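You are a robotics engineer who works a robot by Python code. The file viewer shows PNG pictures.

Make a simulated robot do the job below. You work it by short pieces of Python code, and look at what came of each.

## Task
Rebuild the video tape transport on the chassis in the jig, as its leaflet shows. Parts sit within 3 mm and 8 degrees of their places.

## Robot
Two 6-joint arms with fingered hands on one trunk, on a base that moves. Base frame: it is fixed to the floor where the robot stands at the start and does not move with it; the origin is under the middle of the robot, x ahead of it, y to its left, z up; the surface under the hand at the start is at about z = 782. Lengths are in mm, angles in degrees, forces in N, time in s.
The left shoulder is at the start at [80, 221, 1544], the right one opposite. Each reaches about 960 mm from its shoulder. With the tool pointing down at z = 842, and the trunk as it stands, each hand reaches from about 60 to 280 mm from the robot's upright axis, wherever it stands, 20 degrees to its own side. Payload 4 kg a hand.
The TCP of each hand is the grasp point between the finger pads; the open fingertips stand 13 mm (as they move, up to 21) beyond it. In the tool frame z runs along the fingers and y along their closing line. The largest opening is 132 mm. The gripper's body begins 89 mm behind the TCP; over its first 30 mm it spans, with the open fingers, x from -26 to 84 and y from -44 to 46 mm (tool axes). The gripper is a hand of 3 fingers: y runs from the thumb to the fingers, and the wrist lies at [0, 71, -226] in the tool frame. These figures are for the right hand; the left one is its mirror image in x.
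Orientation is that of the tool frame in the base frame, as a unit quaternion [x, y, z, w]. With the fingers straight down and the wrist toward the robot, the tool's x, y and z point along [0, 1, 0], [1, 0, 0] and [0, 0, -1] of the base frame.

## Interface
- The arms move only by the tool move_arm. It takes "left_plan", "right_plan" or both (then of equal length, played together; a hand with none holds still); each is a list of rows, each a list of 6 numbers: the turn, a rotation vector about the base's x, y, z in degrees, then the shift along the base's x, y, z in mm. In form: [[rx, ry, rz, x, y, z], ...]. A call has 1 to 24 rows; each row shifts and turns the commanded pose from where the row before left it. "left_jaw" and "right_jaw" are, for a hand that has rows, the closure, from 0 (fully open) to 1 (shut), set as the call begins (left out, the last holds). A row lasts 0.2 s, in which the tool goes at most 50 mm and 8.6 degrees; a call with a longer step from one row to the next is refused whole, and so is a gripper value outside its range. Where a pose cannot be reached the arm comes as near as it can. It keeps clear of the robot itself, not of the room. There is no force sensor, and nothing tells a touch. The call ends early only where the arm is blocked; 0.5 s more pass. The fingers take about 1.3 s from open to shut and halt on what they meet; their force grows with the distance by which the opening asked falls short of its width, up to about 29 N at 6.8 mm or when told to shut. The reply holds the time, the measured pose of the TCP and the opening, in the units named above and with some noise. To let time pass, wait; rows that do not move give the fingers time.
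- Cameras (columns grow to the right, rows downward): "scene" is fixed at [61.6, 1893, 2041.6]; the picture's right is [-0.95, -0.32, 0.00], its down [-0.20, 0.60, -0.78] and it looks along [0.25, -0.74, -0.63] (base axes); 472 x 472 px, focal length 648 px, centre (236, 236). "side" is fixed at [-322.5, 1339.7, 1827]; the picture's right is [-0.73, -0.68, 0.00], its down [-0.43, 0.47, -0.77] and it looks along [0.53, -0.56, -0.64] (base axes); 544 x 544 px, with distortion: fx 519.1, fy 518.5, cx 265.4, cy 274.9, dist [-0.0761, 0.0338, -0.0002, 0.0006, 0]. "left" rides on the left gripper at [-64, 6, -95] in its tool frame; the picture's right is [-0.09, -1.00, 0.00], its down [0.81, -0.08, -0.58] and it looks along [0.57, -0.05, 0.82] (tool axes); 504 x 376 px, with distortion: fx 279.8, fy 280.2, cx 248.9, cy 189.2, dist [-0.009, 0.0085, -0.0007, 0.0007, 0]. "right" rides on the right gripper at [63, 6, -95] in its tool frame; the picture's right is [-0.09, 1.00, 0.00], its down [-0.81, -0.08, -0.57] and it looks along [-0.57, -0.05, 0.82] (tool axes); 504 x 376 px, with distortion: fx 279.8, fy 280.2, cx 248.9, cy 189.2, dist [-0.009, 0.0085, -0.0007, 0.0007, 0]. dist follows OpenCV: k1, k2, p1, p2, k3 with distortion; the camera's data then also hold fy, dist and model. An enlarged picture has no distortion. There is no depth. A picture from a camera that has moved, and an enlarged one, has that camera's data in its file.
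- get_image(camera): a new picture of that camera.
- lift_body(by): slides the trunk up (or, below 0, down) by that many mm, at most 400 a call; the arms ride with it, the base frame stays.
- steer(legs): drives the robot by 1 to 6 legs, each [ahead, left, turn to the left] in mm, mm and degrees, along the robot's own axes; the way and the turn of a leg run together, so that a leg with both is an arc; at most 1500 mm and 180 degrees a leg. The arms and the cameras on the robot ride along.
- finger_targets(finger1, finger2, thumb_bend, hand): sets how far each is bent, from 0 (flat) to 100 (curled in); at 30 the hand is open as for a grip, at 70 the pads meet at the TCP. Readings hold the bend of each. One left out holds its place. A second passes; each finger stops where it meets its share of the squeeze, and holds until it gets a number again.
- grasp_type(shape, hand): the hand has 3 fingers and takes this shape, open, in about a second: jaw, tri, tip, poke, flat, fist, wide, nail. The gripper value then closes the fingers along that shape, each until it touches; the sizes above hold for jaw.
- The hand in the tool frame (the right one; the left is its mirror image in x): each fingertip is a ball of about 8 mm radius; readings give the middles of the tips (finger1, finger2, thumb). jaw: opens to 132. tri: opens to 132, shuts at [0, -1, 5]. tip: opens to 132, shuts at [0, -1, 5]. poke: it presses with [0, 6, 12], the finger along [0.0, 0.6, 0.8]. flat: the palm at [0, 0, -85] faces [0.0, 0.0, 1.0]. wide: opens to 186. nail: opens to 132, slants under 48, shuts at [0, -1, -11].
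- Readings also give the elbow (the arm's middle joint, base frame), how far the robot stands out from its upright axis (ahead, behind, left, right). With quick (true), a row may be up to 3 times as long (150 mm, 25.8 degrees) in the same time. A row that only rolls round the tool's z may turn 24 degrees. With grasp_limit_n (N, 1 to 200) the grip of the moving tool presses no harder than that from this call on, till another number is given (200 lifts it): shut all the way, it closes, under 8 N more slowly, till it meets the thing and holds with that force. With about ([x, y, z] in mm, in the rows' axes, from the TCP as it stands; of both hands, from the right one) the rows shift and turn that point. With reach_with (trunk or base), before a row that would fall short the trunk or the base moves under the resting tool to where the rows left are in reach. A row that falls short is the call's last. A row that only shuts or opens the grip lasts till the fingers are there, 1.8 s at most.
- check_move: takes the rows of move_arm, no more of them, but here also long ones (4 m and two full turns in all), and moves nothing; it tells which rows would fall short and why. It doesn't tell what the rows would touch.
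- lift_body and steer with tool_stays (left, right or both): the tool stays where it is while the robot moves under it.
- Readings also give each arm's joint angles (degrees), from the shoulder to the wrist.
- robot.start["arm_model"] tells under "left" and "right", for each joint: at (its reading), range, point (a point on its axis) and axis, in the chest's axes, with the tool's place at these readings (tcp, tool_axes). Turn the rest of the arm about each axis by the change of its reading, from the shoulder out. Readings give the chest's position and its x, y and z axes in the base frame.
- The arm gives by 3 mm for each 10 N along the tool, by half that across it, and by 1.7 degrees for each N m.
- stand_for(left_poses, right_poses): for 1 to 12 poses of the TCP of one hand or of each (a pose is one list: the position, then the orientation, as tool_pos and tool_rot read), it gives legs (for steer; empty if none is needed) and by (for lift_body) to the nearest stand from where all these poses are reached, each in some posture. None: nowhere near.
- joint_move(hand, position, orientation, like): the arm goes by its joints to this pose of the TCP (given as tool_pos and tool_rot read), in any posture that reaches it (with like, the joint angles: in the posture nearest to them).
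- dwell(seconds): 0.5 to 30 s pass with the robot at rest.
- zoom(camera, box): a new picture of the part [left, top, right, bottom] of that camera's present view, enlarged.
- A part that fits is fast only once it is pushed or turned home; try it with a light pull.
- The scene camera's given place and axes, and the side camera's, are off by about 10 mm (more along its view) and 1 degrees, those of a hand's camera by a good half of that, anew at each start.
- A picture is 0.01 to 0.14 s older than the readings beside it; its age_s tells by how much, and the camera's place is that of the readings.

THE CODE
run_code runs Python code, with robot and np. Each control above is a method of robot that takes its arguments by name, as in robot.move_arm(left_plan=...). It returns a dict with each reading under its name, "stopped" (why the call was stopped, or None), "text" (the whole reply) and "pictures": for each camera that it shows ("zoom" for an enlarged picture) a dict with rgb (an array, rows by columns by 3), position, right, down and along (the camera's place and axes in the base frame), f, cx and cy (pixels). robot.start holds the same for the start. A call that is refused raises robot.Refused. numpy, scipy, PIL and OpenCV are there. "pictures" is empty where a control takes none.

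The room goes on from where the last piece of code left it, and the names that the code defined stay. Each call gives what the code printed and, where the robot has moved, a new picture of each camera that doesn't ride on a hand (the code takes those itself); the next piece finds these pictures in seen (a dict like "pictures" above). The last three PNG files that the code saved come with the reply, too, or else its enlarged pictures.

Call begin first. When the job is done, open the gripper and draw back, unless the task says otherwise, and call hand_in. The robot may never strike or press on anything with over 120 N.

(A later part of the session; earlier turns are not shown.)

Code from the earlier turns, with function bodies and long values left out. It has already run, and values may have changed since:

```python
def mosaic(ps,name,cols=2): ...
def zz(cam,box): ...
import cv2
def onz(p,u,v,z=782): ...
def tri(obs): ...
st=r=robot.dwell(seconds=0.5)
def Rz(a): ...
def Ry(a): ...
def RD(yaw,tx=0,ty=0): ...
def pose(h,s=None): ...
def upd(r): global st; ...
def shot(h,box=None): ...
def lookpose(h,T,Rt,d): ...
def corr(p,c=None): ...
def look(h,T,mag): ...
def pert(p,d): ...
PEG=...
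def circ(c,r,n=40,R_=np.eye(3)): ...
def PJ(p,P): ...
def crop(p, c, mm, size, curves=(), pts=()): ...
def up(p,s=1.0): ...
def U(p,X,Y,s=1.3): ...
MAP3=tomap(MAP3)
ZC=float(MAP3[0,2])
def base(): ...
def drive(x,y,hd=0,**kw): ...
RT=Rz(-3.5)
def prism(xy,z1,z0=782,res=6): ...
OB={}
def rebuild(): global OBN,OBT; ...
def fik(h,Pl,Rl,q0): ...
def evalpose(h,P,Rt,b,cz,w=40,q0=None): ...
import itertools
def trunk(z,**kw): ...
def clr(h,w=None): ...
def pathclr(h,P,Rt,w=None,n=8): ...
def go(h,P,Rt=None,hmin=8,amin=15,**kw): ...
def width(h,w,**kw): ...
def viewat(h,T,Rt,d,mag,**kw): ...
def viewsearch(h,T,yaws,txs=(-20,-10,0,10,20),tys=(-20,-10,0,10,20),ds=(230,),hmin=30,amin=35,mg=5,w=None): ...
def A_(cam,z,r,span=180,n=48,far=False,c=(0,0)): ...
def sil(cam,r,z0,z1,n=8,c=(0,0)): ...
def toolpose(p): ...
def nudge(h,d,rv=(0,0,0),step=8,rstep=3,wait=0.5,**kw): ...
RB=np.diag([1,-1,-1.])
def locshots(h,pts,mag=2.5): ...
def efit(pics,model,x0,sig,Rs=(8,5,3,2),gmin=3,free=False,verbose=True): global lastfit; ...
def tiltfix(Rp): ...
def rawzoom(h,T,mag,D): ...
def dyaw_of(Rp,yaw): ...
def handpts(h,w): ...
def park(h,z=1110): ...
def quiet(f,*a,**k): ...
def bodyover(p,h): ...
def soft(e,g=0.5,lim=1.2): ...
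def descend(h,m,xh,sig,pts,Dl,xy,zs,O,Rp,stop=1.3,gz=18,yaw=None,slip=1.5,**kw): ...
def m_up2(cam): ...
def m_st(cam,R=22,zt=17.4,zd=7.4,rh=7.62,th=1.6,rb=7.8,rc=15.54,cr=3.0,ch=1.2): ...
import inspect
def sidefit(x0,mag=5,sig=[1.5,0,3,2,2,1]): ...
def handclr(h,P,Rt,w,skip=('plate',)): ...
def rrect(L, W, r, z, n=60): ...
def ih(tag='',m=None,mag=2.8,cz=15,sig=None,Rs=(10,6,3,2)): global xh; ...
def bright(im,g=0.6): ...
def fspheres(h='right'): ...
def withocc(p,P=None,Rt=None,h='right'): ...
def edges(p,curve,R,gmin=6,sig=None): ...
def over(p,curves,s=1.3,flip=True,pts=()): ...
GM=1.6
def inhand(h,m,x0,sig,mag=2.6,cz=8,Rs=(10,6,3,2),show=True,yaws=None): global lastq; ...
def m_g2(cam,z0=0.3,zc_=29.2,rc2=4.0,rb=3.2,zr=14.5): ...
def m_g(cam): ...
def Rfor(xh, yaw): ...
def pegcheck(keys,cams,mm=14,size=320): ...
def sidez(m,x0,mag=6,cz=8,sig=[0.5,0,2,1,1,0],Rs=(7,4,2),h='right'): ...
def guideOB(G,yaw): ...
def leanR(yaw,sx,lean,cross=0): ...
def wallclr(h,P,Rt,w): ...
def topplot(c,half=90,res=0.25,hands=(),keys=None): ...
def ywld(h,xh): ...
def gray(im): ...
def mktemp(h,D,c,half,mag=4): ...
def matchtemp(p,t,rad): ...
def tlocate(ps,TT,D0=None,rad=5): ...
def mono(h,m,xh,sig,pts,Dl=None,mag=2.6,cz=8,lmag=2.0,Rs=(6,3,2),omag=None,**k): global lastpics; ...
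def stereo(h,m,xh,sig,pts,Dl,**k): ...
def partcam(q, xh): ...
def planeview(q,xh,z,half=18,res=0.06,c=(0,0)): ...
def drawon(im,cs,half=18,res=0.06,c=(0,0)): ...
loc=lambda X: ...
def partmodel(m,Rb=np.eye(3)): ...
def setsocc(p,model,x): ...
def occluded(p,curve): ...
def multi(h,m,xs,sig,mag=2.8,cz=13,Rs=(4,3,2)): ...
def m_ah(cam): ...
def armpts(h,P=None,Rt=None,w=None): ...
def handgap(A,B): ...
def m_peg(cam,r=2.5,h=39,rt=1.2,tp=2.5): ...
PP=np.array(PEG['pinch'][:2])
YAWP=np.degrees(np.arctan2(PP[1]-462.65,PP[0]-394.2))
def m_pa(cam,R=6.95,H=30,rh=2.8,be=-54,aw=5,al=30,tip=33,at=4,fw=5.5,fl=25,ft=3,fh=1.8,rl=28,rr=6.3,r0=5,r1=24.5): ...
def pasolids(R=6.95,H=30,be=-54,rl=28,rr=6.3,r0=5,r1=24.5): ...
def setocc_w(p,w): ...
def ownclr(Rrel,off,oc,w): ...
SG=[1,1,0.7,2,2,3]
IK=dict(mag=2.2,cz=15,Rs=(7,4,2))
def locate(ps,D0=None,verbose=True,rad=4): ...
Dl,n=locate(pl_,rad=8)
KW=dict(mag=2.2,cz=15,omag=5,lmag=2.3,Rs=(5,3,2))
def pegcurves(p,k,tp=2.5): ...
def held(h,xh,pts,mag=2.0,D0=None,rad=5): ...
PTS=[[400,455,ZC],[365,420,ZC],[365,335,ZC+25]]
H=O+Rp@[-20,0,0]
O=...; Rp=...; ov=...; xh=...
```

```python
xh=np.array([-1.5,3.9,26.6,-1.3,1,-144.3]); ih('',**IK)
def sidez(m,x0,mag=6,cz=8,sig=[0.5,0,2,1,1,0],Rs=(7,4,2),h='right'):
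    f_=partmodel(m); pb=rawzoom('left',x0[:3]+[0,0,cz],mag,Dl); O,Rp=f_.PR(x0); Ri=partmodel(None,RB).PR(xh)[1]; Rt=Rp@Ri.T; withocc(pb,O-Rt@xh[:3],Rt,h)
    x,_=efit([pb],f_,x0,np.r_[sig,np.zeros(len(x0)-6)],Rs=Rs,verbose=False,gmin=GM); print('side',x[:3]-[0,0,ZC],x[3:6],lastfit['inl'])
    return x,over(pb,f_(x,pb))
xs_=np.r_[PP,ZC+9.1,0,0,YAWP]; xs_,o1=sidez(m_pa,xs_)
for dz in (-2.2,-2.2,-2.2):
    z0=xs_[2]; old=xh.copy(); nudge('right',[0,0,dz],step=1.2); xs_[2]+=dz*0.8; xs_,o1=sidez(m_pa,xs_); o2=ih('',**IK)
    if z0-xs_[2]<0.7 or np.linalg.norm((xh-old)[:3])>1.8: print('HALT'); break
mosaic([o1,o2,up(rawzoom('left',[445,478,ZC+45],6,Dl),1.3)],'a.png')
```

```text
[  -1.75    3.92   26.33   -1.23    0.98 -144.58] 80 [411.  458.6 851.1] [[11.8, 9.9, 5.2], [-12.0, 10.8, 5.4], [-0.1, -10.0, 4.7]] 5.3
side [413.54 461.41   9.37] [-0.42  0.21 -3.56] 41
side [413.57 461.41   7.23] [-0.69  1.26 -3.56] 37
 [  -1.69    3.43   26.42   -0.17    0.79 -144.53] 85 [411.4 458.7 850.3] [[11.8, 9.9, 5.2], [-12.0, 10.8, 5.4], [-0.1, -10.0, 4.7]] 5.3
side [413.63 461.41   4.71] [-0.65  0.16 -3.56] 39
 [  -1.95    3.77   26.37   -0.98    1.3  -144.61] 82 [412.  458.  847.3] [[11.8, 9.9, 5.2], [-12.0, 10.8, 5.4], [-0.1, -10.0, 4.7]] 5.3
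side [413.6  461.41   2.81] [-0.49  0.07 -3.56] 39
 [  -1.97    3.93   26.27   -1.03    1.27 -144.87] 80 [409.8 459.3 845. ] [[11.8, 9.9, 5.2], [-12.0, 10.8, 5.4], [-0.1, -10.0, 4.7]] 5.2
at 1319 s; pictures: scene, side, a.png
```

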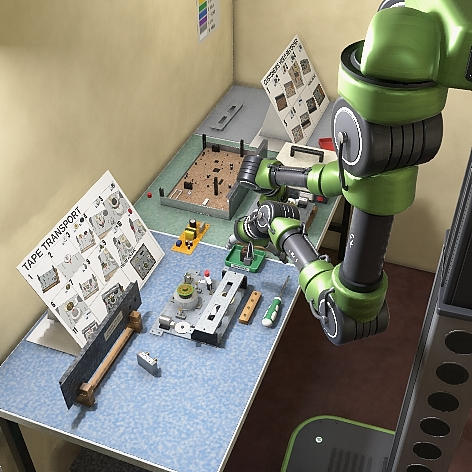

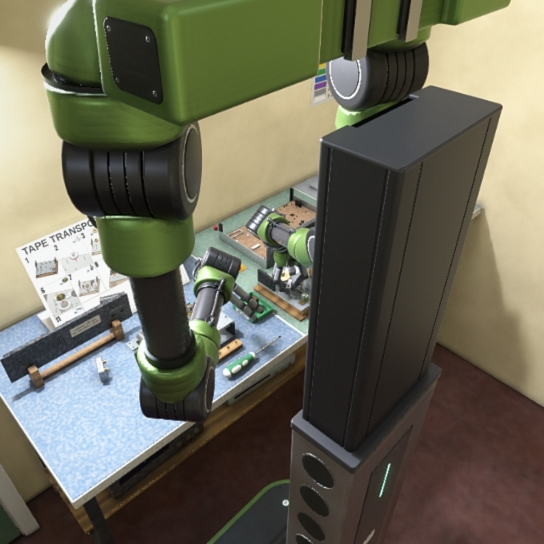

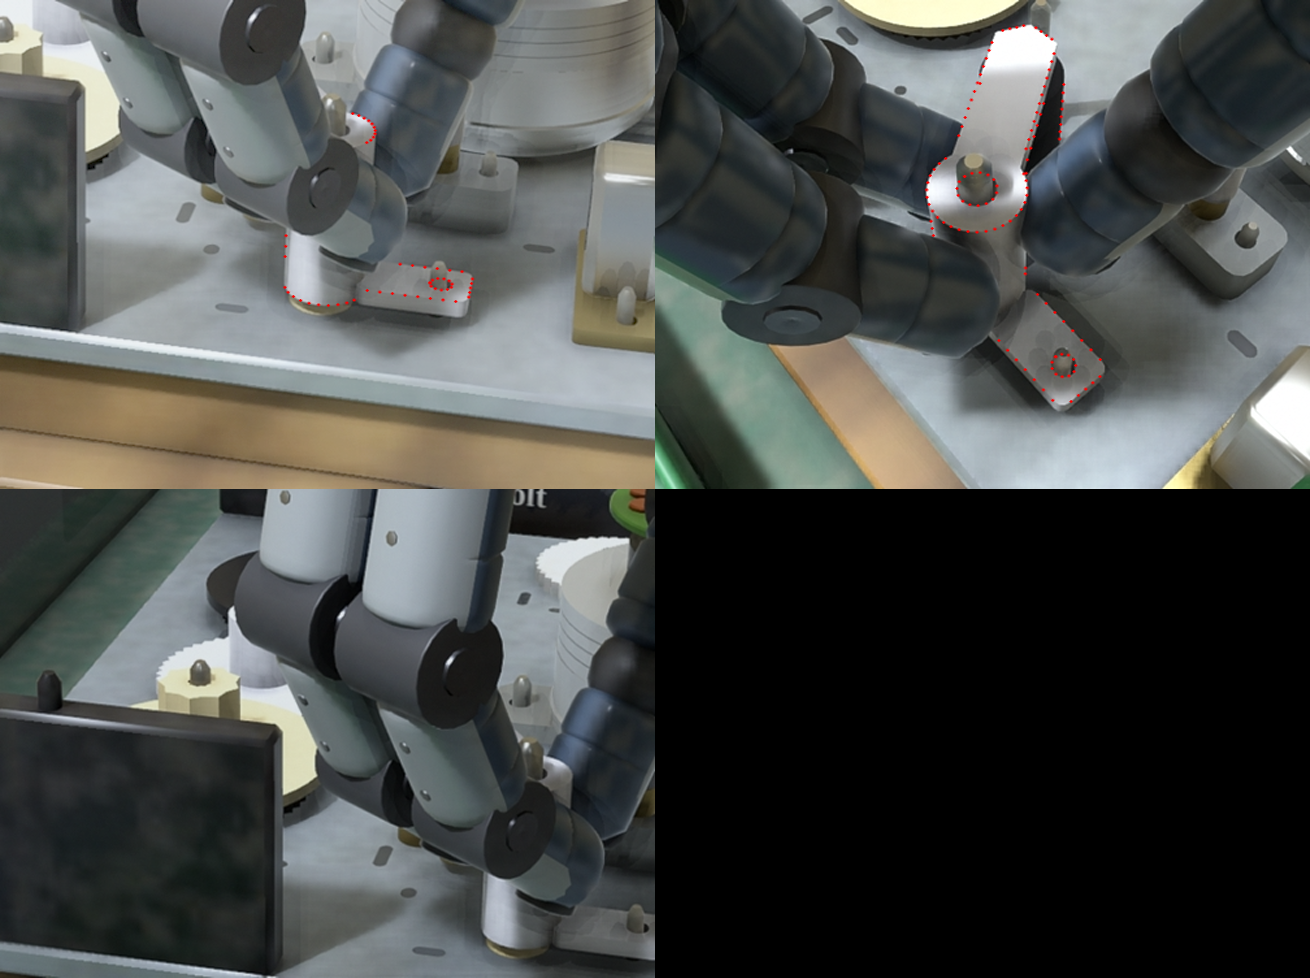

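```python
for dz in (-2.0,-1.7):
    nudge('right',[0,0,dz],step=1.2); xs_[2]=max(ZC,xs_[2]+dz); xs_,o1=sidez(m_pa,xs_); o2=ih('',**IK)
mosaic([o1,o2],'a.png')
if xs_[2]-ZC<0.8:
    nudge('right',[0,0,0.8],step=1.5)
    width('right',15,grasp_limit_n=200); upd(robot.dwell(seconds=0.7)); o2=ih('open',**IK)
    nudge('right',[0,0,6],step=2); xh[2]+=6; o3=ih('up6',**IK); xs_,o1=sidez(m_pa,np.r_[PP,ZC,0,0,YAWP])
    mosaic([o2,o3,o1],'a.png')
```

```text
side [413.59 461.41   0.97] [-0.64 -0.1  -3.56] 39
 [  -1.99    4.01   26.24   -1.02    1.25 -145.05] 93 [409.1 457.6 842.7] [[11.8, 9.9, 5.2], [-12.0, 10.8, 5.4], [-0.1, -10.0, 4.7]] 5.2
side [413.7  461.41  -0.18] [-0.49 -0.2  -3.56] 40
 [  -2.04    4.22   25.88   -1.23    1.09 -145.4 ] 82 [410.1 459.2 841.3] [[11.8, 8.6, 5.1], [-12.0, 10.8, 5.4], [0.5, -8.8, 4.3]] 4.3
open [  -1.76    3.89   26.44   -1.31    0.98 -144.99] 99 [410.5 459.4 841.9] [[12.8, 15.5, 4.7], [-12.2, 15.3, 4.6], [-0.3, -16.4, 3.4]] 16.0
up6 [  -2.23    4.16   32.02   -1.3     1.03 -144.97] 97 [409.6 458.5 848. ] [[12.8, 15.5, 4.7], [-12.2, 15.3, 4.6], [-0.3, -16.4, 3.4]] 16.0
side [413.75 461.41  -0.29] [-0.12 -0.09 -3.56] 41
at 1326 s; pictures: scene, side, a.png
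```

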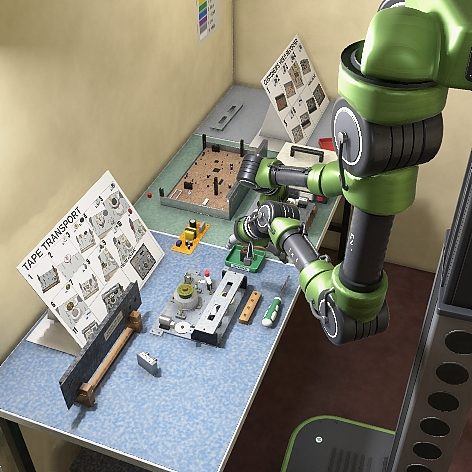

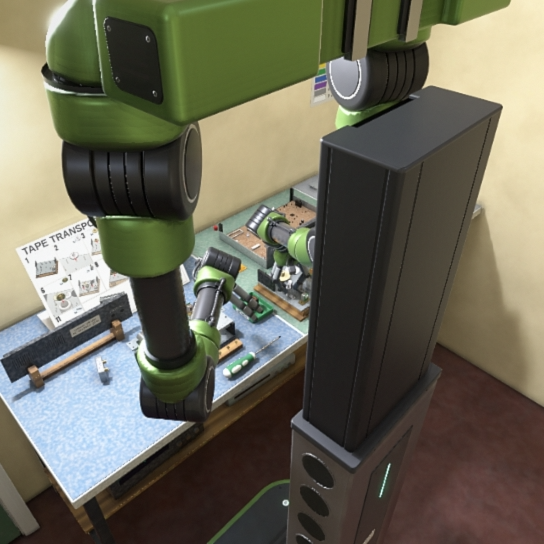

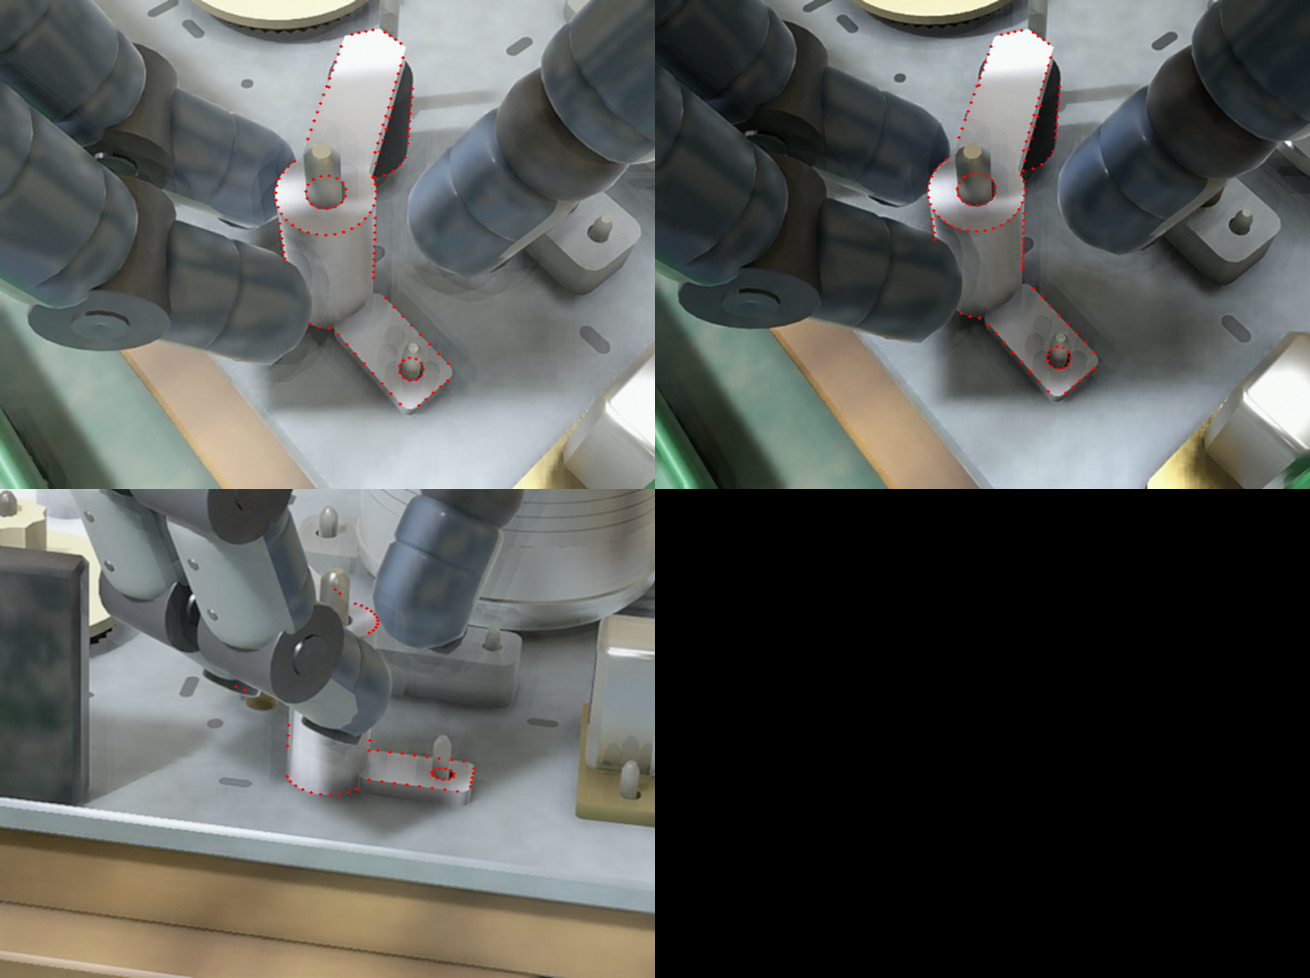

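```python
nudge('right',[0,0,5],step=2); width('right',22); nudge('right',[0,0,25],step=5)
Bp=Rz(YAWP)@Rz(-54)
OB['pinchA']=np.concatenate([circ([*PP,ZC+z],7,16) for z in range(0,31,3)]+[prism([PP+(Bp@[a,b_,0])[:2] for a,b_ in ((5,-5),(33,-5),(33,5),(5,5))],ZC+30,ZC+26,2)]+[circ([*(PP+(Bp@[27.3,0,0])[:2]),ZC+z],7,16) for z in range(5,26,4)]); rebuild()
P,Rt=pose('right'); print(go('right',[P[0],P[1],930],Rt))
ims=[up(look('right',[415,450,ZC+15],2.5),1.3),up(look('left',[415,450,ZC+20],4),1.3)]
print(go('left',[430,920,1080],RD(-145,0,22))); print(park('left'))
print(go('right',[440,600,1030],RD(100)))
CP=np.array([872,344,782.])
for k in ('case','psu','leaf1'): print(k,OB[k].min(0),OB[k].max(0))
mosaic(ims+[up(zz('scene',[120,150,220,250]),1.0)[::-1,::-1]],'a.png')
res=[]
for bb in [(x,y,0) for x in (150,200) for y in (450,600,750)]:
    for y,tx,ty in itertools.product((50,70,90,110),(0,10),(-30,-20,-10)):
        Rt=RD(y,tx,ty); P=lookpose('right',CP+[0,0,7],Rt,240); r=evalpose('right',P,Rt,bb,1548,40)
        if r and r['mg']>8 and r['hand'][0]>30 and r['arm'][0]>40 and r['q'][2]>15: res.append((bb,y,tx,ty,np.round(P),r['mg'],r['hand'],r['arm']))
for r in res[:40]: print(r)
```

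```text
((19, 'p_pinch'), (198, 'jig'), 11.5)
((123, 'ref'), (308, 'ref'), 18.6)
((204, 'panel'), (432, 'panel'), 13.1)
((69, 'jig'), (260, 'jig'), 11.7)
case [552.     5.53 782.  ] [810.41 383.   873.  ]
psu [633.43 420.95 782.  ] [696.57 559.05 810.  ]
leaf1 [709.88 582.28 782.  ] [ 927.53 1017.21 1050.  ]
at 1338 s; pictures: scene, side, a.png
```

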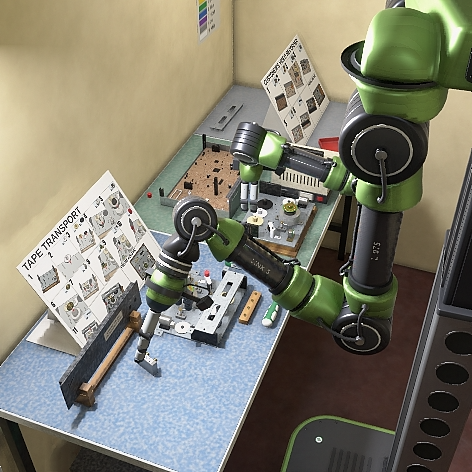

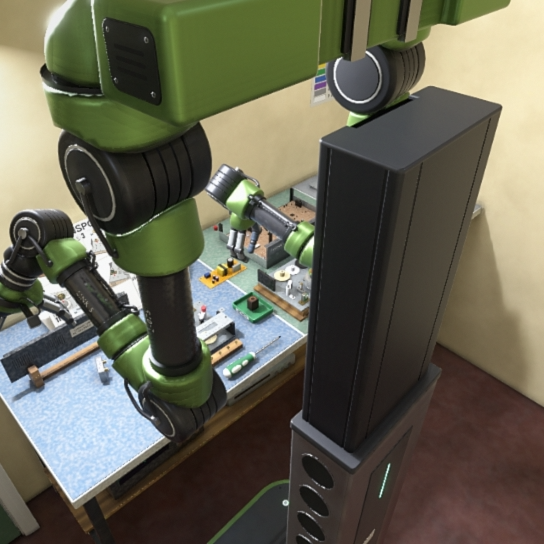

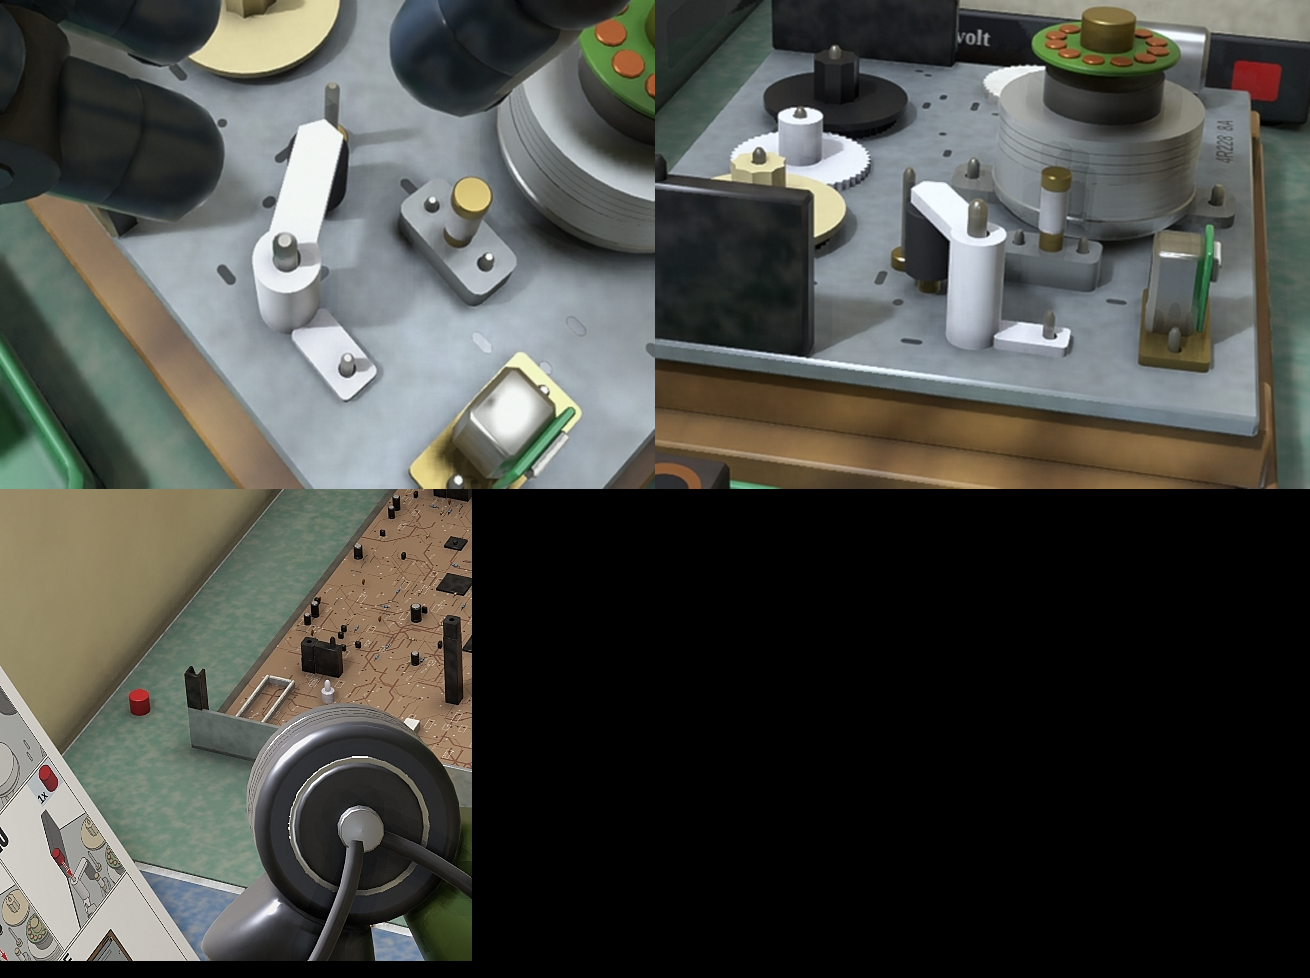

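```python
for bb in [(200,500,0),(200,600,0)]:
  for cz in (1548,1450,1380):
    for y,tx,ty in ((90,0,-30),(90,0,-15),(60,0,-25),(120,0,-25)):
        Rt=RD(y,tx,ty); P=lookpose('right',CP+[0,0,7],Rt,250); r=evalpose('right',P,Rt,bb,cz,40)
        print(bb,cz,y,ty,np.round(P),None if r is None else (np.round(r['q']),r['mg'],r['hand'],r['arm']))
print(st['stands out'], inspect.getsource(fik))
```

```text
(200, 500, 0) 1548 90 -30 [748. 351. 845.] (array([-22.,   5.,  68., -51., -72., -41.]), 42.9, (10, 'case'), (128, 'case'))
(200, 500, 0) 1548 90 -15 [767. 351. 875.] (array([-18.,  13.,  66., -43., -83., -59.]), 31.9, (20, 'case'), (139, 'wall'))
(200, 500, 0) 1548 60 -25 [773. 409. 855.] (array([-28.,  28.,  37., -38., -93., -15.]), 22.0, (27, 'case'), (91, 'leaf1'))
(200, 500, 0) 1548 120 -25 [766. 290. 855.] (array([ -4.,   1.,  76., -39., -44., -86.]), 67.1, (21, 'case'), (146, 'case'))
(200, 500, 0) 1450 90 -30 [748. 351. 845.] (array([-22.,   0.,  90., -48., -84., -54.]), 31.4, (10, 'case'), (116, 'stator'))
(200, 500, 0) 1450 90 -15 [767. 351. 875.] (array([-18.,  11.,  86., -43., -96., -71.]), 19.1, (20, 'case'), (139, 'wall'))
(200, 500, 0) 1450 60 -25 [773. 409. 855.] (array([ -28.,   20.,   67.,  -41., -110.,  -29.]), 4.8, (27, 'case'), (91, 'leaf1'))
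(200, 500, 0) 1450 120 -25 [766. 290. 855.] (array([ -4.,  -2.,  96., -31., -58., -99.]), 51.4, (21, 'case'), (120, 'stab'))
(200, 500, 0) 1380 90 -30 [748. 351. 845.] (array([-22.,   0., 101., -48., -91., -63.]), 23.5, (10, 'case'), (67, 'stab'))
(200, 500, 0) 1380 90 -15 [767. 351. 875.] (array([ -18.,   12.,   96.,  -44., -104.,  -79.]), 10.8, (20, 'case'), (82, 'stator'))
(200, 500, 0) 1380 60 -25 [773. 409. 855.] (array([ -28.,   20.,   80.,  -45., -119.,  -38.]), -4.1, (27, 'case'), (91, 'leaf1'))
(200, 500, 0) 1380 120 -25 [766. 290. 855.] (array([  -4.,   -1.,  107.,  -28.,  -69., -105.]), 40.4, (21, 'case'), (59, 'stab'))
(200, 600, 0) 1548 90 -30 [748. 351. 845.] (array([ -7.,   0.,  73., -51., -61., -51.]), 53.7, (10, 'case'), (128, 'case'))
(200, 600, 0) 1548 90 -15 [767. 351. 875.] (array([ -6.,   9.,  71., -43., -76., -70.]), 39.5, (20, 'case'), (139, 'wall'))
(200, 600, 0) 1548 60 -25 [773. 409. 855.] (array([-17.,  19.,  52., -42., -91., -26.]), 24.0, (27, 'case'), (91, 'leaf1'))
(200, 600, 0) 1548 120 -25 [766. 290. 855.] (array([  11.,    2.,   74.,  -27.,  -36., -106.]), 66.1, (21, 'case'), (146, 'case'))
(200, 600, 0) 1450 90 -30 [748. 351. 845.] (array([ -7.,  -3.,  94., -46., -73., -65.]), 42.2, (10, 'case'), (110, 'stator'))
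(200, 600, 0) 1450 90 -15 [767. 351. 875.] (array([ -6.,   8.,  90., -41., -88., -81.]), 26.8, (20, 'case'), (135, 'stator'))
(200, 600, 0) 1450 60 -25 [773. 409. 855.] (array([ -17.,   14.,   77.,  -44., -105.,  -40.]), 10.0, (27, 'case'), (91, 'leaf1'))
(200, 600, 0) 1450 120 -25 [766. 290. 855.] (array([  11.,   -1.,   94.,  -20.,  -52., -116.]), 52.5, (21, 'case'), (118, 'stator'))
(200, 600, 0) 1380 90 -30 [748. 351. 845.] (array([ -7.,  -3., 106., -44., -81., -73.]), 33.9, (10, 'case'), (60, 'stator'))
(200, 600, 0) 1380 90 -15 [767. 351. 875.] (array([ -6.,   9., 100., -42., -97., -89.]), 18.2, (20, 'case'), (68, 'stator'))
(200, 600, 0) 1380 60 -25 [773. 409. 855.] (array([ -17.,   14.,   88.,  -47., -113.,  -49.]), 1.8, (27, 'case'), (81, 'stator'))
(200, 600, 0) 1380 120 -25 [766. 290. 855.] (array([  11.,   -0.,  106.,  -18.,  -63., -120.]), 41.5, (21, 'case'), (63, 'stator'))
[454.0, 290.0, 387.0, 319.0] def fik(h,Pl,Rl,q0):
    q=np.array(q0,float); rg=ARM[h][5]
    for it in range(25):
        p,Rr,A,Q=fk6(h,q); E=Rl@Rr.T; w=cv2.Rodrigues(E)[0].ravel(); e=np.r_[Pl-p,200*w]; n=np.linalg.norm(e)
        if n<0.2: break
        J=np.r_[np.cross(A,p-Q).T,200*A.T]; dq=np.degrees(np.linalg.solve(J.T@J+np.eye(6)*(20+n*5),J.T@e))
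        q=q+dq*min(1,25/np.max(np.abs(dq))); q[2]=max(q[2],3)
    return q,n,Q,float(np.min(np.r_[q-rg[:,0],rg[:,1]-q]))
at 1338 s; pictures: none, as the robot has not moved
```

```python
trunk(1548); b=base()
for h in ('left','right'):
    P,Rt=pose(h); r=evalpose(h,P+[180-b[0],580-b[1],0],Rt,(180,580,0),1548,st[h+'_gripper_width']); print(h,r['hand'],r['arm'])
drive(30,580); drive(180,580); print(clr('left'),clr('right'))
width('right',50)
cp_=[];fulls=[]
for Rt in (RD(90,0,-15),RD(62,0,-15),RD(120,0,-12),RD(90,0,8)):
    P=lookpose('right',CP+[0,0,7],Rt,340); c=pathclr('right',P,Rt); print(np.round(P),c)
    if c[0][0]<25 or c[1][0]<40: continue
    fulls.append(viewat('right',CP+[0,0,7],Rt,340,1.0)); cp_.append(corr(look('right',CP+[-15,0,15],3.0)))
mosaic([up(p,1.3) for p in cp_],'a.png')
mosaic([up(p,1.3) for p in fulls[:2]],'b.png')
```

```text
chest [28.2, 854.8, 1551.8]
left (215, 'panel') (298, 'tools')
right (120, 'case') (238, 'stator')
base [ 29.9 578.6   0. ] [34.1, 586.8, 1551.7]
base [176.5 585.4  -0.3] [177.4, 583.4, 1551.4]
((215, 'panel'), (305, 'tools')) ((119, 'case'), (241, 'stator'))
[698. 355. 933.] ((71, 'case'), (208, 'wall'), 17.2)
((71, 'case'), (208, 'wall'), 17.2)
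[724. 435. 933.] ((74, 'case'), (145, 'leaf1'), 6.4)
((74, 'case'), (145, 'leaf1'), 6.4)
[723. 270. 942.] ((78, 'case'), (156, 'wall'), 10.9)
((78, 'case'), (156, 'wall'), 10.9)
[768. 355. 989.] ((42, 'wall'), (48, 'wall'), 12.5)
((42, 'wall'), (48, 'wall'), 12.5)
at 1354 s; pictures: scene, side, a.png, b.png
```

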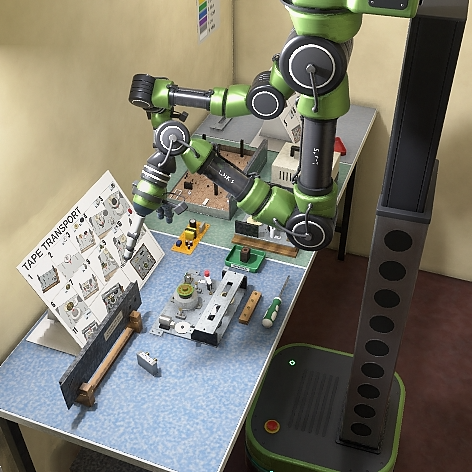

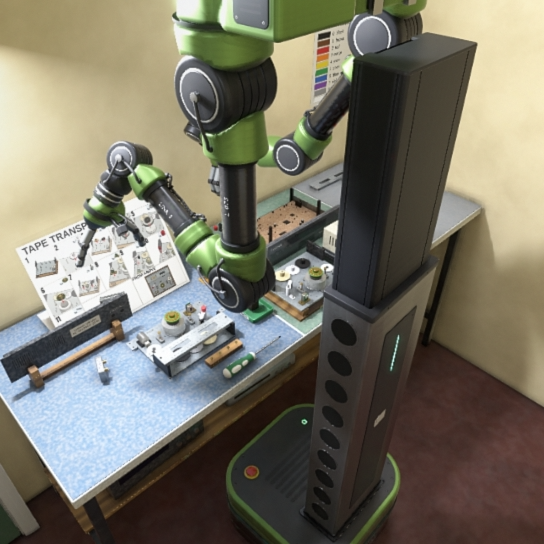

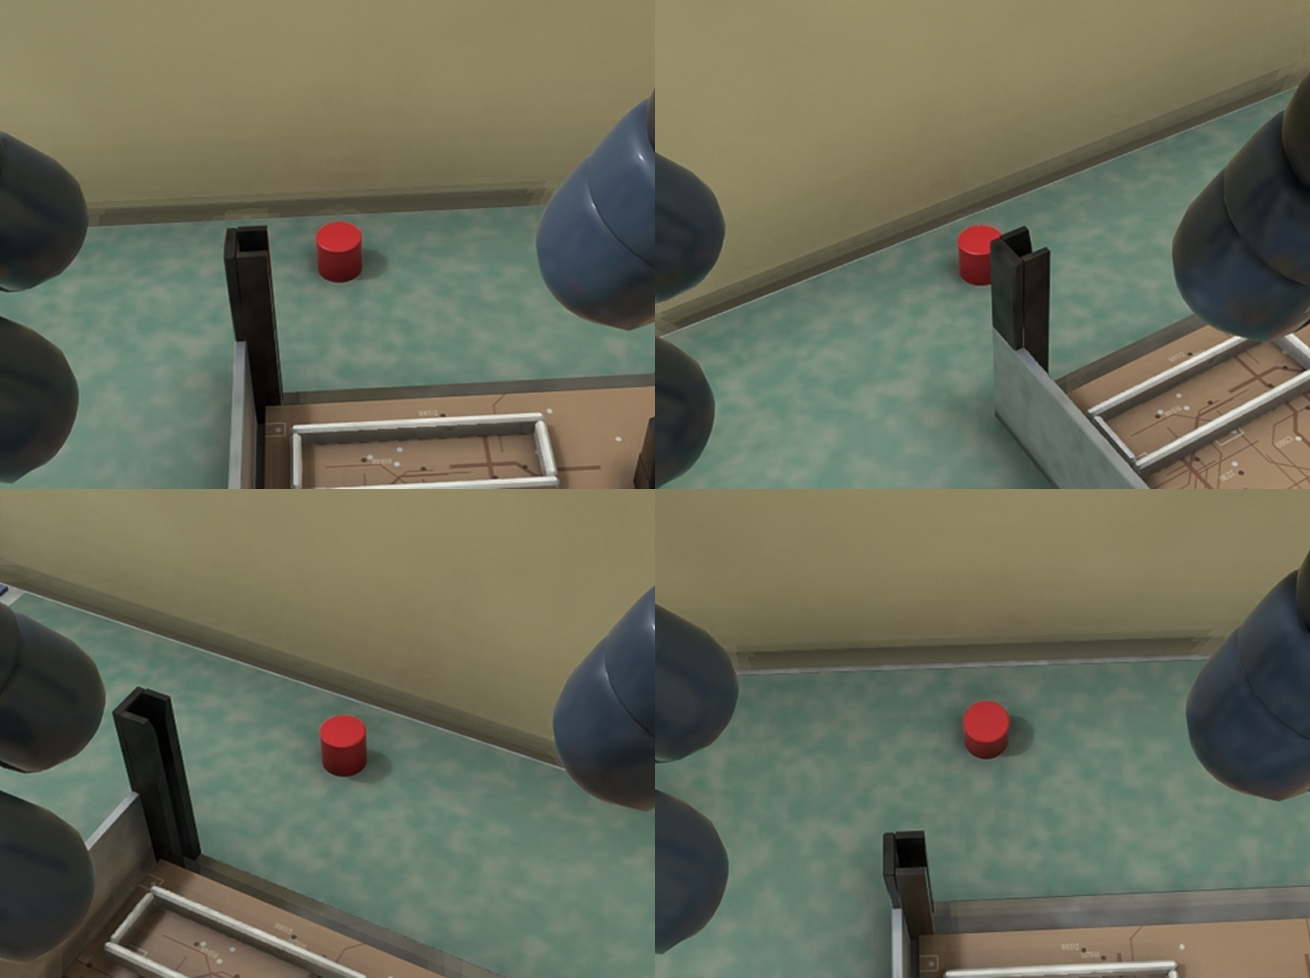

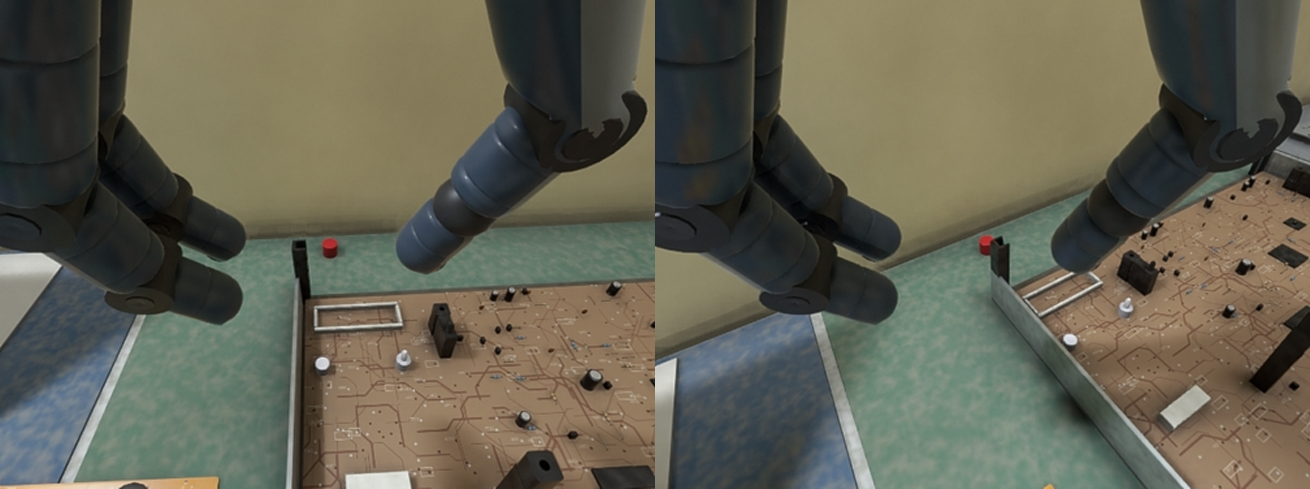

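```python
ct,r=tri([U(cp_[0],339,237),U(cp_[1],980,240),U(cp_[2],344,731),U(cp_[3],986,720)]); print('cap top',ct,r,(ct@RT)[:2])
def m_cap(cam,R=7,H=13,Rt_=6.6): return [A_(cam,H,Rt_,n=30),A_(cam,0.2,R,75,14)]+sil(cam,R,0,H-0.5,6)
fc=partmodel(m_cap)
xc,ps=efit([cp_[0],cp_[2],cp_[3]],fc,np.r_[ct[:2],782,0,0,0,7,ct[2]-782,6.6],[1,1,1,0,0,0,1,2,1],Rs=(6,4,2),free=True,gmin=2)
for p,uv in ((cp_[0],[(100,226),(530,206)]),(cp_[1],[(700,323),(1280,96)]),(cp_[2],[(40,596),(550,765)]),(cp_[3],[(745,672),(1200,657)])): print([np.round((onz(*U(p,*q),782)@RT)[:2],1) for q in uv])
for nm,ob in (('post far-left',[(0,226,228),(1,991,241),(2,137,688),(3,885,833)]),('post far-right',[(0,267,227),(1,1027,228),(2,168,695),(3,924,831)]),('post near-right',[(0,269,252),(1,1049,250),(3,925,865)]),('side wall top',[(0,236,343),(1,993,328),(3,893,909)])):
    X,r=tri([U(cp_[i],u,v) for i,u,v in ob]); print(nm,X,np.round(r,1))
print('case back',[onz(*U(cp_[3],*q),784) for q in ((935,902),(1305,887))])
mosaic([crop(p,xc[:3]+[0,0,7],30,430,fc(xc,p))[::-1,::-1] for p in ps],'a.png',3)
C=OB['case']; C=C[(C[:,0]>760)&(C[:,1]>280)]; print(np.unique(np.round(C[:,2]/5)*5,return_counts=True)); print(C[C[:,2]>830].min(0),C[C[:,2]>830].max(0))
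```

```text
cap top [862.46 341.   793.73] [1.34 0.5  0.07 1.1 ] [840.03 393.02]
fit [861.93 341.15 782.03   0.     0.     0.     6.77  12.6    6.91] inl 137 / 168 med 0.08 sd [0.67 0.54 0.76 0.05 0.1  0.04]
[array([865.3, 469.3]), array([865.9, 328.6])]
[array([863.3, 476.1]), array([863.2, 249.5])]
[array([864.4, 534.6]), array([865.3, 336.2])]
[array([865.6, 470.5]), array([866. , 323.6])]
post far-left [810.81 370.96 843.34] [1.3 0.4 0.4 0.8]
post far-right [810.09 361.53 843.74] [1.2 0.9 0.4 0.9]
post near-right [801.86 361.52 842.62] [1.4 1.  1.3]
side wall top [802.39 372.29 817.48] [2.9 4.9 2.6]
case back [array([810.53, 361.98, 784.  ]), array([804.44, 254.49, 784.  ])]
(array([780., 790., 795., 800., 805., 810., 815., 820., 825., 835., 840., 845., 850.]), array([ 41,  41,  41,  41,  41,  41, 177,  16,  16,  16,  16,  16,  32]))
[795.59 360.59 833.  ] [810.41 375.41 850.  ]
at 1354 s; pictures: a.png
```

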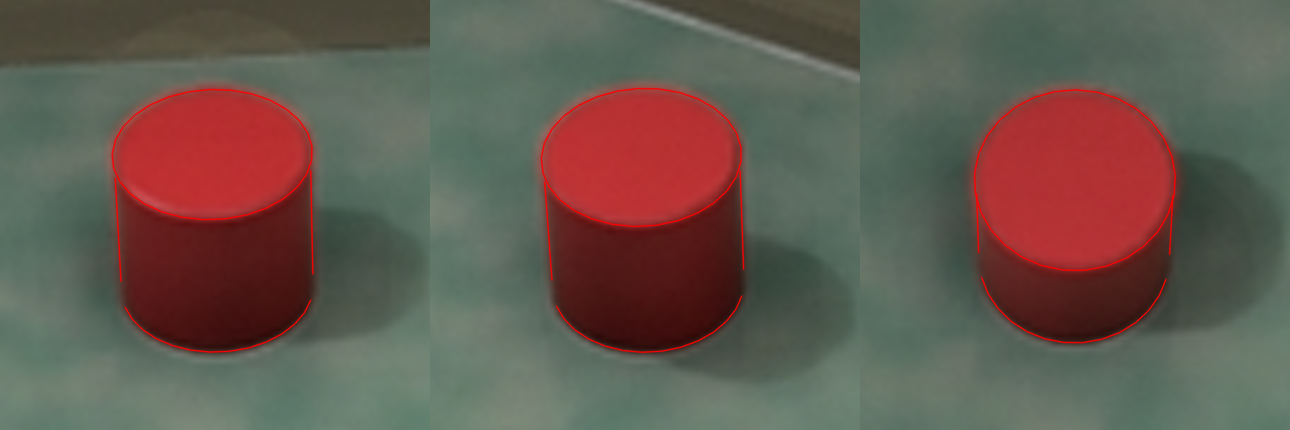

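```python
def wallview(p,u,v0,v1,z0,z1,res=0.5):
    V,Z=np.meshgrid(np.arange(v1,v0,-res),np.arange(z1,z0,-res)); P=np.c_[np.full(V.size,u),V.ravel(),Z.ravel()]@RT.T
    uv=PJ(p,P).astype(np.float32).reshape(*V.shape,2); H,W=p['rgb'].shape[:2]; ok=(uv[...,0]>1)&(uv[...,0]<W-2)&(uv[...,1]>1)&(uv[...,1]<H-2)
    g=cv2.remap(np.log(np.asarray(p['rgb']).astype(np.float32).mean(2)+1),uv[...,0],uv[...,1],cv2.INTER_LINEAR,borderMode=cv2.BORDER_REPLICATE)
    g=cv2.GaussianBlur(g,(0,0),4)-cv2.GaussianBlur(g,(0,0),16); g-=g.mean(1,keepdims=True); return g,ok
for i,j in ((0,3),(1,2),(0,2),(0,1)):
    sc=[]
    for u in range(855,900,3):
        a,oa=wallview(cp_[i],u,350,440,812,860); b_,ob_=wallview(cp_[j],u,350,440,812,860); m=oa&ob_
        sc.append(round(float(np.corrcoef(a[m],b_[m])[0,1]),2) if m.sum()>500 else None)
    print(i,j,sc)
print(list(range(855,900,3)))
mosaic([np.dstack([np.clip(wallview(p,870,330,460,800,870)[0]*6000+128,0,255)]*3) for p in cp_],'a.png',4)
```

```text
0 3 [0.05, -0.02, 0.1, 0.23, 0.42, 0.64, 0.74, 0.68, 0.51, 0.3, 0.08, -0.03, -0.05, -0.05, -0.12]
1 2 [0.0, -0.04, -0.05, -0.01, 0.17, 0.49, 0.78, 0.79, 0.58, 0.37, 0.27, 0.16, -0.03, -0.19, -0.21]
0 2 [0.14, 0.22, 0.37, 0.55, 0.73, 0.85, 0.89, 0.84, 0.74, 0.6, 0.48, 0.41, 0.32, 0.23, 0.18]
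0 1 [0.08, 0.17, 0.27, 0.4, 0.56, 0.7, 0.81, 0.86, 0.84, 0.77, 0.61, 0.5, 0.34, 0.07, -0.13]
[855, 858, 861, 864, 867, 870, 873, 876, 879, 882, 885, 888, 891, 894, 897]
at 1354 s; pictures: a.png
```

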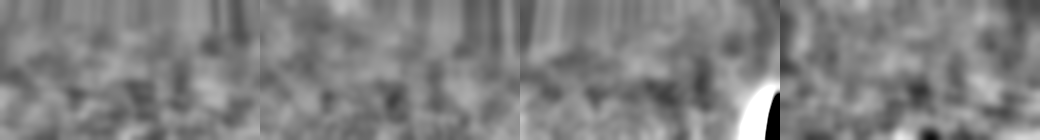

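```python
WALLU=873
print(go('right',[660,330,960],RD(92)))
width('right',14)
P,Rt=pose('right'); T=P+[0,0,150]; Rr=armpts('right'); best=[]
for r in viewsearch('left',T,(-178,-170),txs=(0,),tys=(35,45,55),ds=(450,520),hmin=50,amin=60,mg=4): 
    Pl=lookpose('left',T,RD(*r[:3]),r[3]); print(r,np.round(Pl),handgap(armpts('left',Pl,RD(*r[:3])),Rr))
```

```text
((62, 'wall'), (68, 'wall'), 12.5)
(-178, 0, 35, 450, -85, 70, (197, 'wall'), (297, 'ref'), 10.3) [ 634.  644. 1225.] 186
(-178, 0, 35, 520, -85, 70, (206, 'wall'), (294, 'ref'), 7.6) [ 628.  710. 1249.] 252
(-178, 0, 45, 450, -85, 80, (188, 'leaf1'), (303, 'tools'), 15.0) [ 633.  659. 1169.] 198
(-178, 0, 45, 520, -85, 80, (203, 'leaf1'), (301, 'tools'), 7.8) [ 627.  728. 1181.] 264
(-170, 0, 45, 450, -77, 80, (227, 'leaf1'), (333, 'tools'), 8.2) [ 588.  652. 1169.] 193
(-170, 0, 45, 520, -77, 80, (250, 'leaf1'), (332, 'tools'), 5.7) [ 572.  719. 1181.] 262
(-170, 0, 55, 450, -77, 90, (198, 'leaf1'), (321, 'panel'), 9.2) [ 587.  657. 1111.] 205
at 1357 s; pictures: scene, side
```

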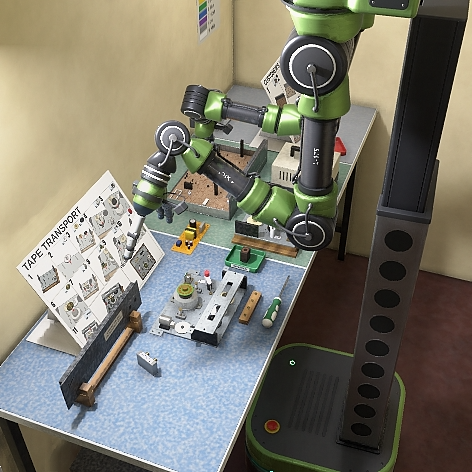

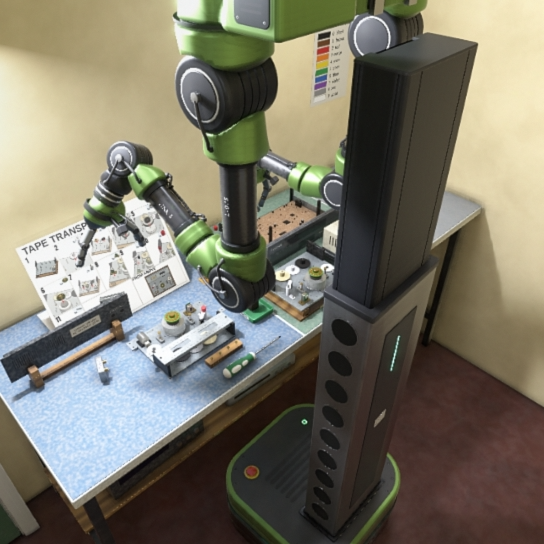

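```python
Rl=RD(-178,0,45); Pl=lookpose('left',T,Rl,470); print(pathclr('left',Pl,Rl))
p=viewat('left',T,Rl,470,1.3)
P,Rt=pose('right')
def toolplane(p,P,Rt,y,res=0.5):
    X,Z=np.meshgrid(np.arange(-130,130,res),np.arange(-350,30,res)); W=P+np.c_[X.ravel(),np.full(X.size,y),Z.ravel()]@Rt.T
    uv=PJ(p,W).astype(np.float32).reshape(*X.shape,2); im=bright(cv2.remap(np.asarray(p['rgb']).astype(np.uint8),uv[...,0],uv[...,1],cv2.INTER_CUBIC),0.75)
    for x in range(-100,101,20):
        cv2.putText(im,str(x),(int((x+130)/res)-12,12),0,0.35,(255,0,0),1)
        for z in range(-340,21,20): cv2.drawMarker(im,(int((x+130)/res),int((z+350)/res)),(255,0,0),cv2.MARKER_CROSS,5,1)
    for z in range(-340,21,20): cv2.putText(im,str(z),(2,int((z+350)/res)+4),0,0.35,(255,0,0),1)
    return im
mosaic([toolplane(p,P,Rt,10),toolplane(p,P,Rt,71)],'a.png'); mosaic([bodyover(p,'right')],'b.png',1)
```

```text
((192, 'leaf1'), (303, 'tools'), 8.5)
((192, 'leaf1'), (303, 'tools'), 8.5)
at 1361 s; pictures: scene, side, a.png, b.png
```

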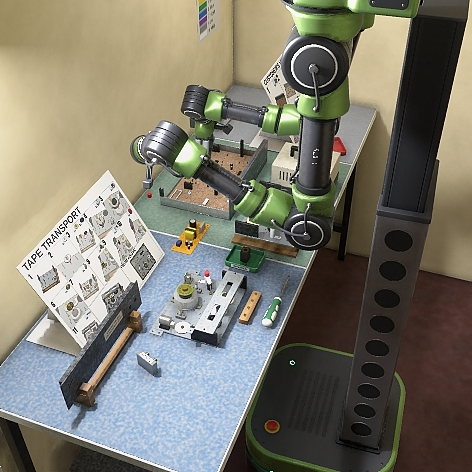

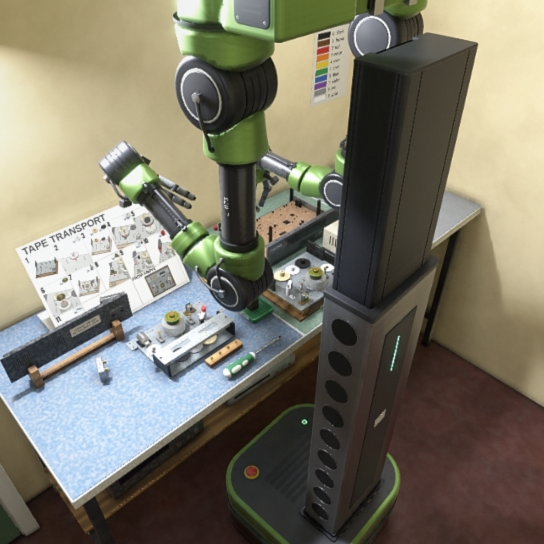

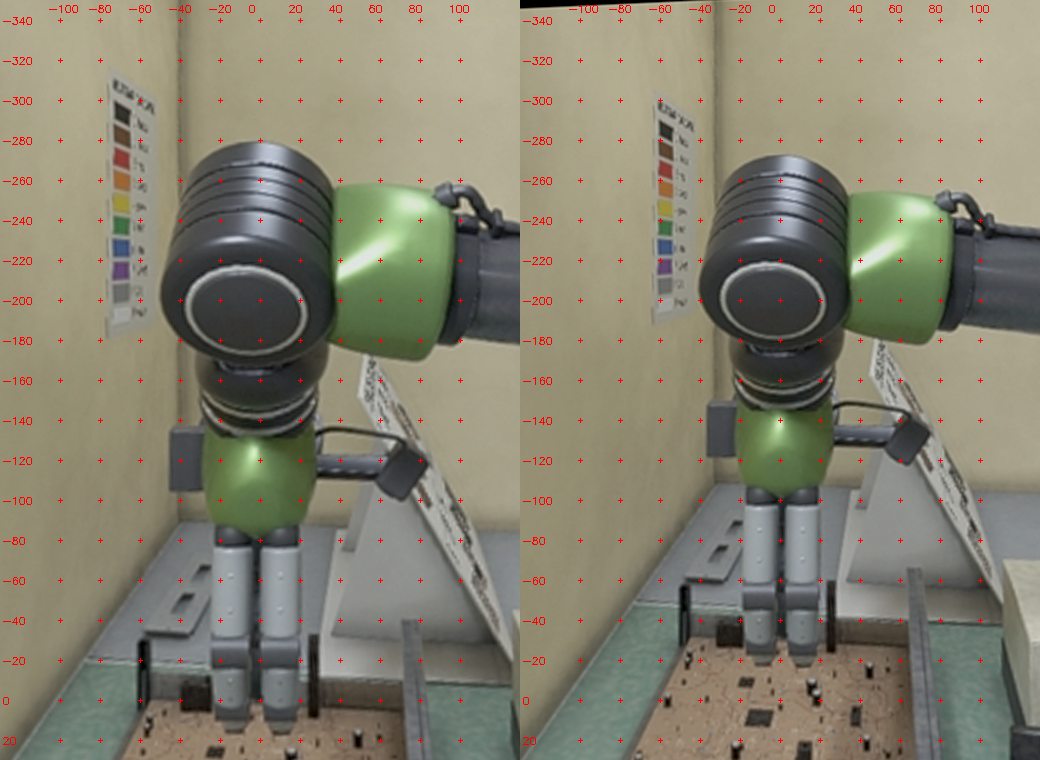

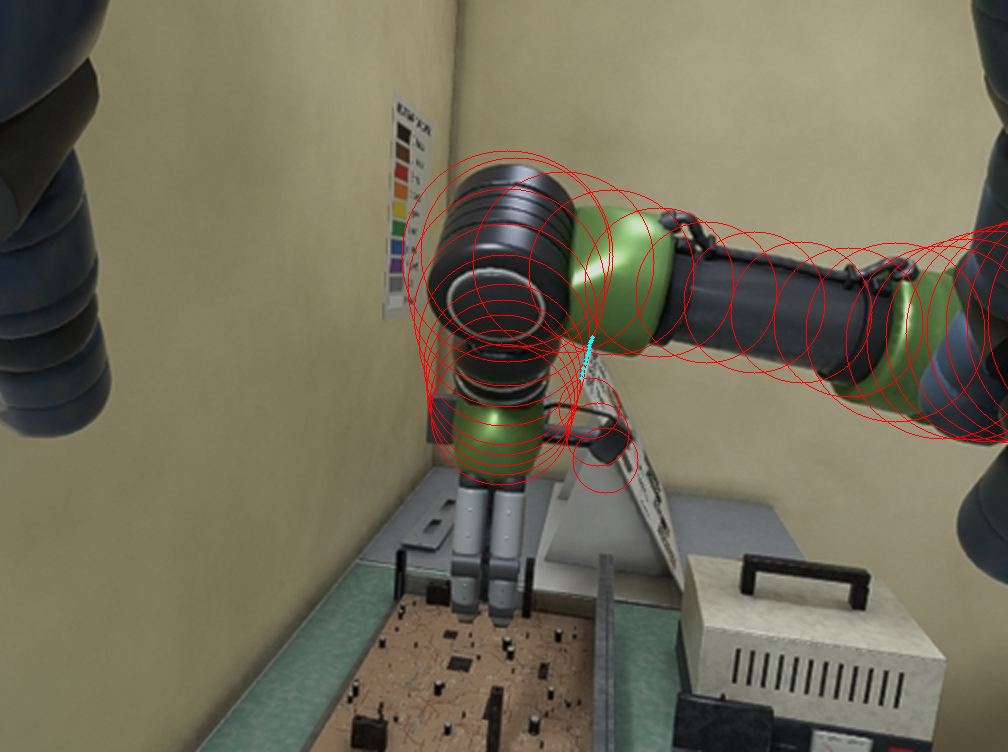

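```python
print(go('left',[560,850,1130],RD(-135,0,22))); print(park('left'))
xc=np.r_[xc[:6]]; m_cap.__defaults__=(6.85,12.6,6.85)
def hand_true(w):
    hp=handpts('right',w); F=hp[hp[:,2]>-100]
    box=np.array([[-44,y,z,0] for y in(-24,24) for z in(-104,-138)]); body=np.array([[0,y,z,29] for y in(-17,17) for z in(-110,-135)]+[[0,20,-165,34],[0,71,-226,46],[0,110,-210,42],[0,35,-250,42]])
    return np.r_[F,box,body]
def capgrip(yaw,ty,tx,hn=0.5):
    Rt=RD(yaw,tx,ty); nails=np.array([[17,16.5,14.5],[7,16.5,14.5],[5,-17,14.5],[-5,-17,14.5]])@Rt.T
    balls=np.array([[12,13.5,5],[0,-14.9,3.7],[-12,13.5,5]])@Rt.T
    zt=xc[2]+hn-nails[:,2].min(); mid=(balls[0]+balls[1])/2
    P=np.r_[xc[:2]-mid[:2],zt]; return P,Rt,(zt+balls[:,2]-xc[2]),(zt+nails[:,2]-xc[2])
for yaw,ty,tx in ((86.5,-13,-5),(86.5,-15,-6),(86.5,-17,-7),(92,-15,-6),(80,-15,-6)):
    P,Rt,bh,nh=capgrip(yaw,ty,tx); H=hand_true(22); W=P+H[:,:3]@Rt.T; dw=WALLU-(W@RT)[:,0]-H[:,3]; i=np.argmin(dw)
    r=evalpose('right',P,Rt,base(),1551,22)
    print(yaw,ty,tx,np.round(P),'balls',bh,'nails',nh,'wall',round(dw[i],1),H[i,:3],handclr('right',P,Rt,22)[:1],np.round(r['q']),r['mg'],r['hand'],r['arm'])
```

```text
((196, 'leaf1'), (308, 'tools'), 2.9)
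((217, 'panel'), (303, 'tools'), 3.6)
Traceback (most recent call last):
  File "code213", line 15, in <module>
    print(yaw,ty,tx,np.round(P),'balls',bh,'nails',nh,'wall',round(dw[i],1),H[i,:3],handclr('right',P,Rt,22)[:1],np.round(r['q']),r['mg'],r['hand'],r['arm'])
                                                                                                                          ~^^^^^
TypeError: 'NoneType' object is not subscriptable
at 1365 s; pictures: scene, side
```

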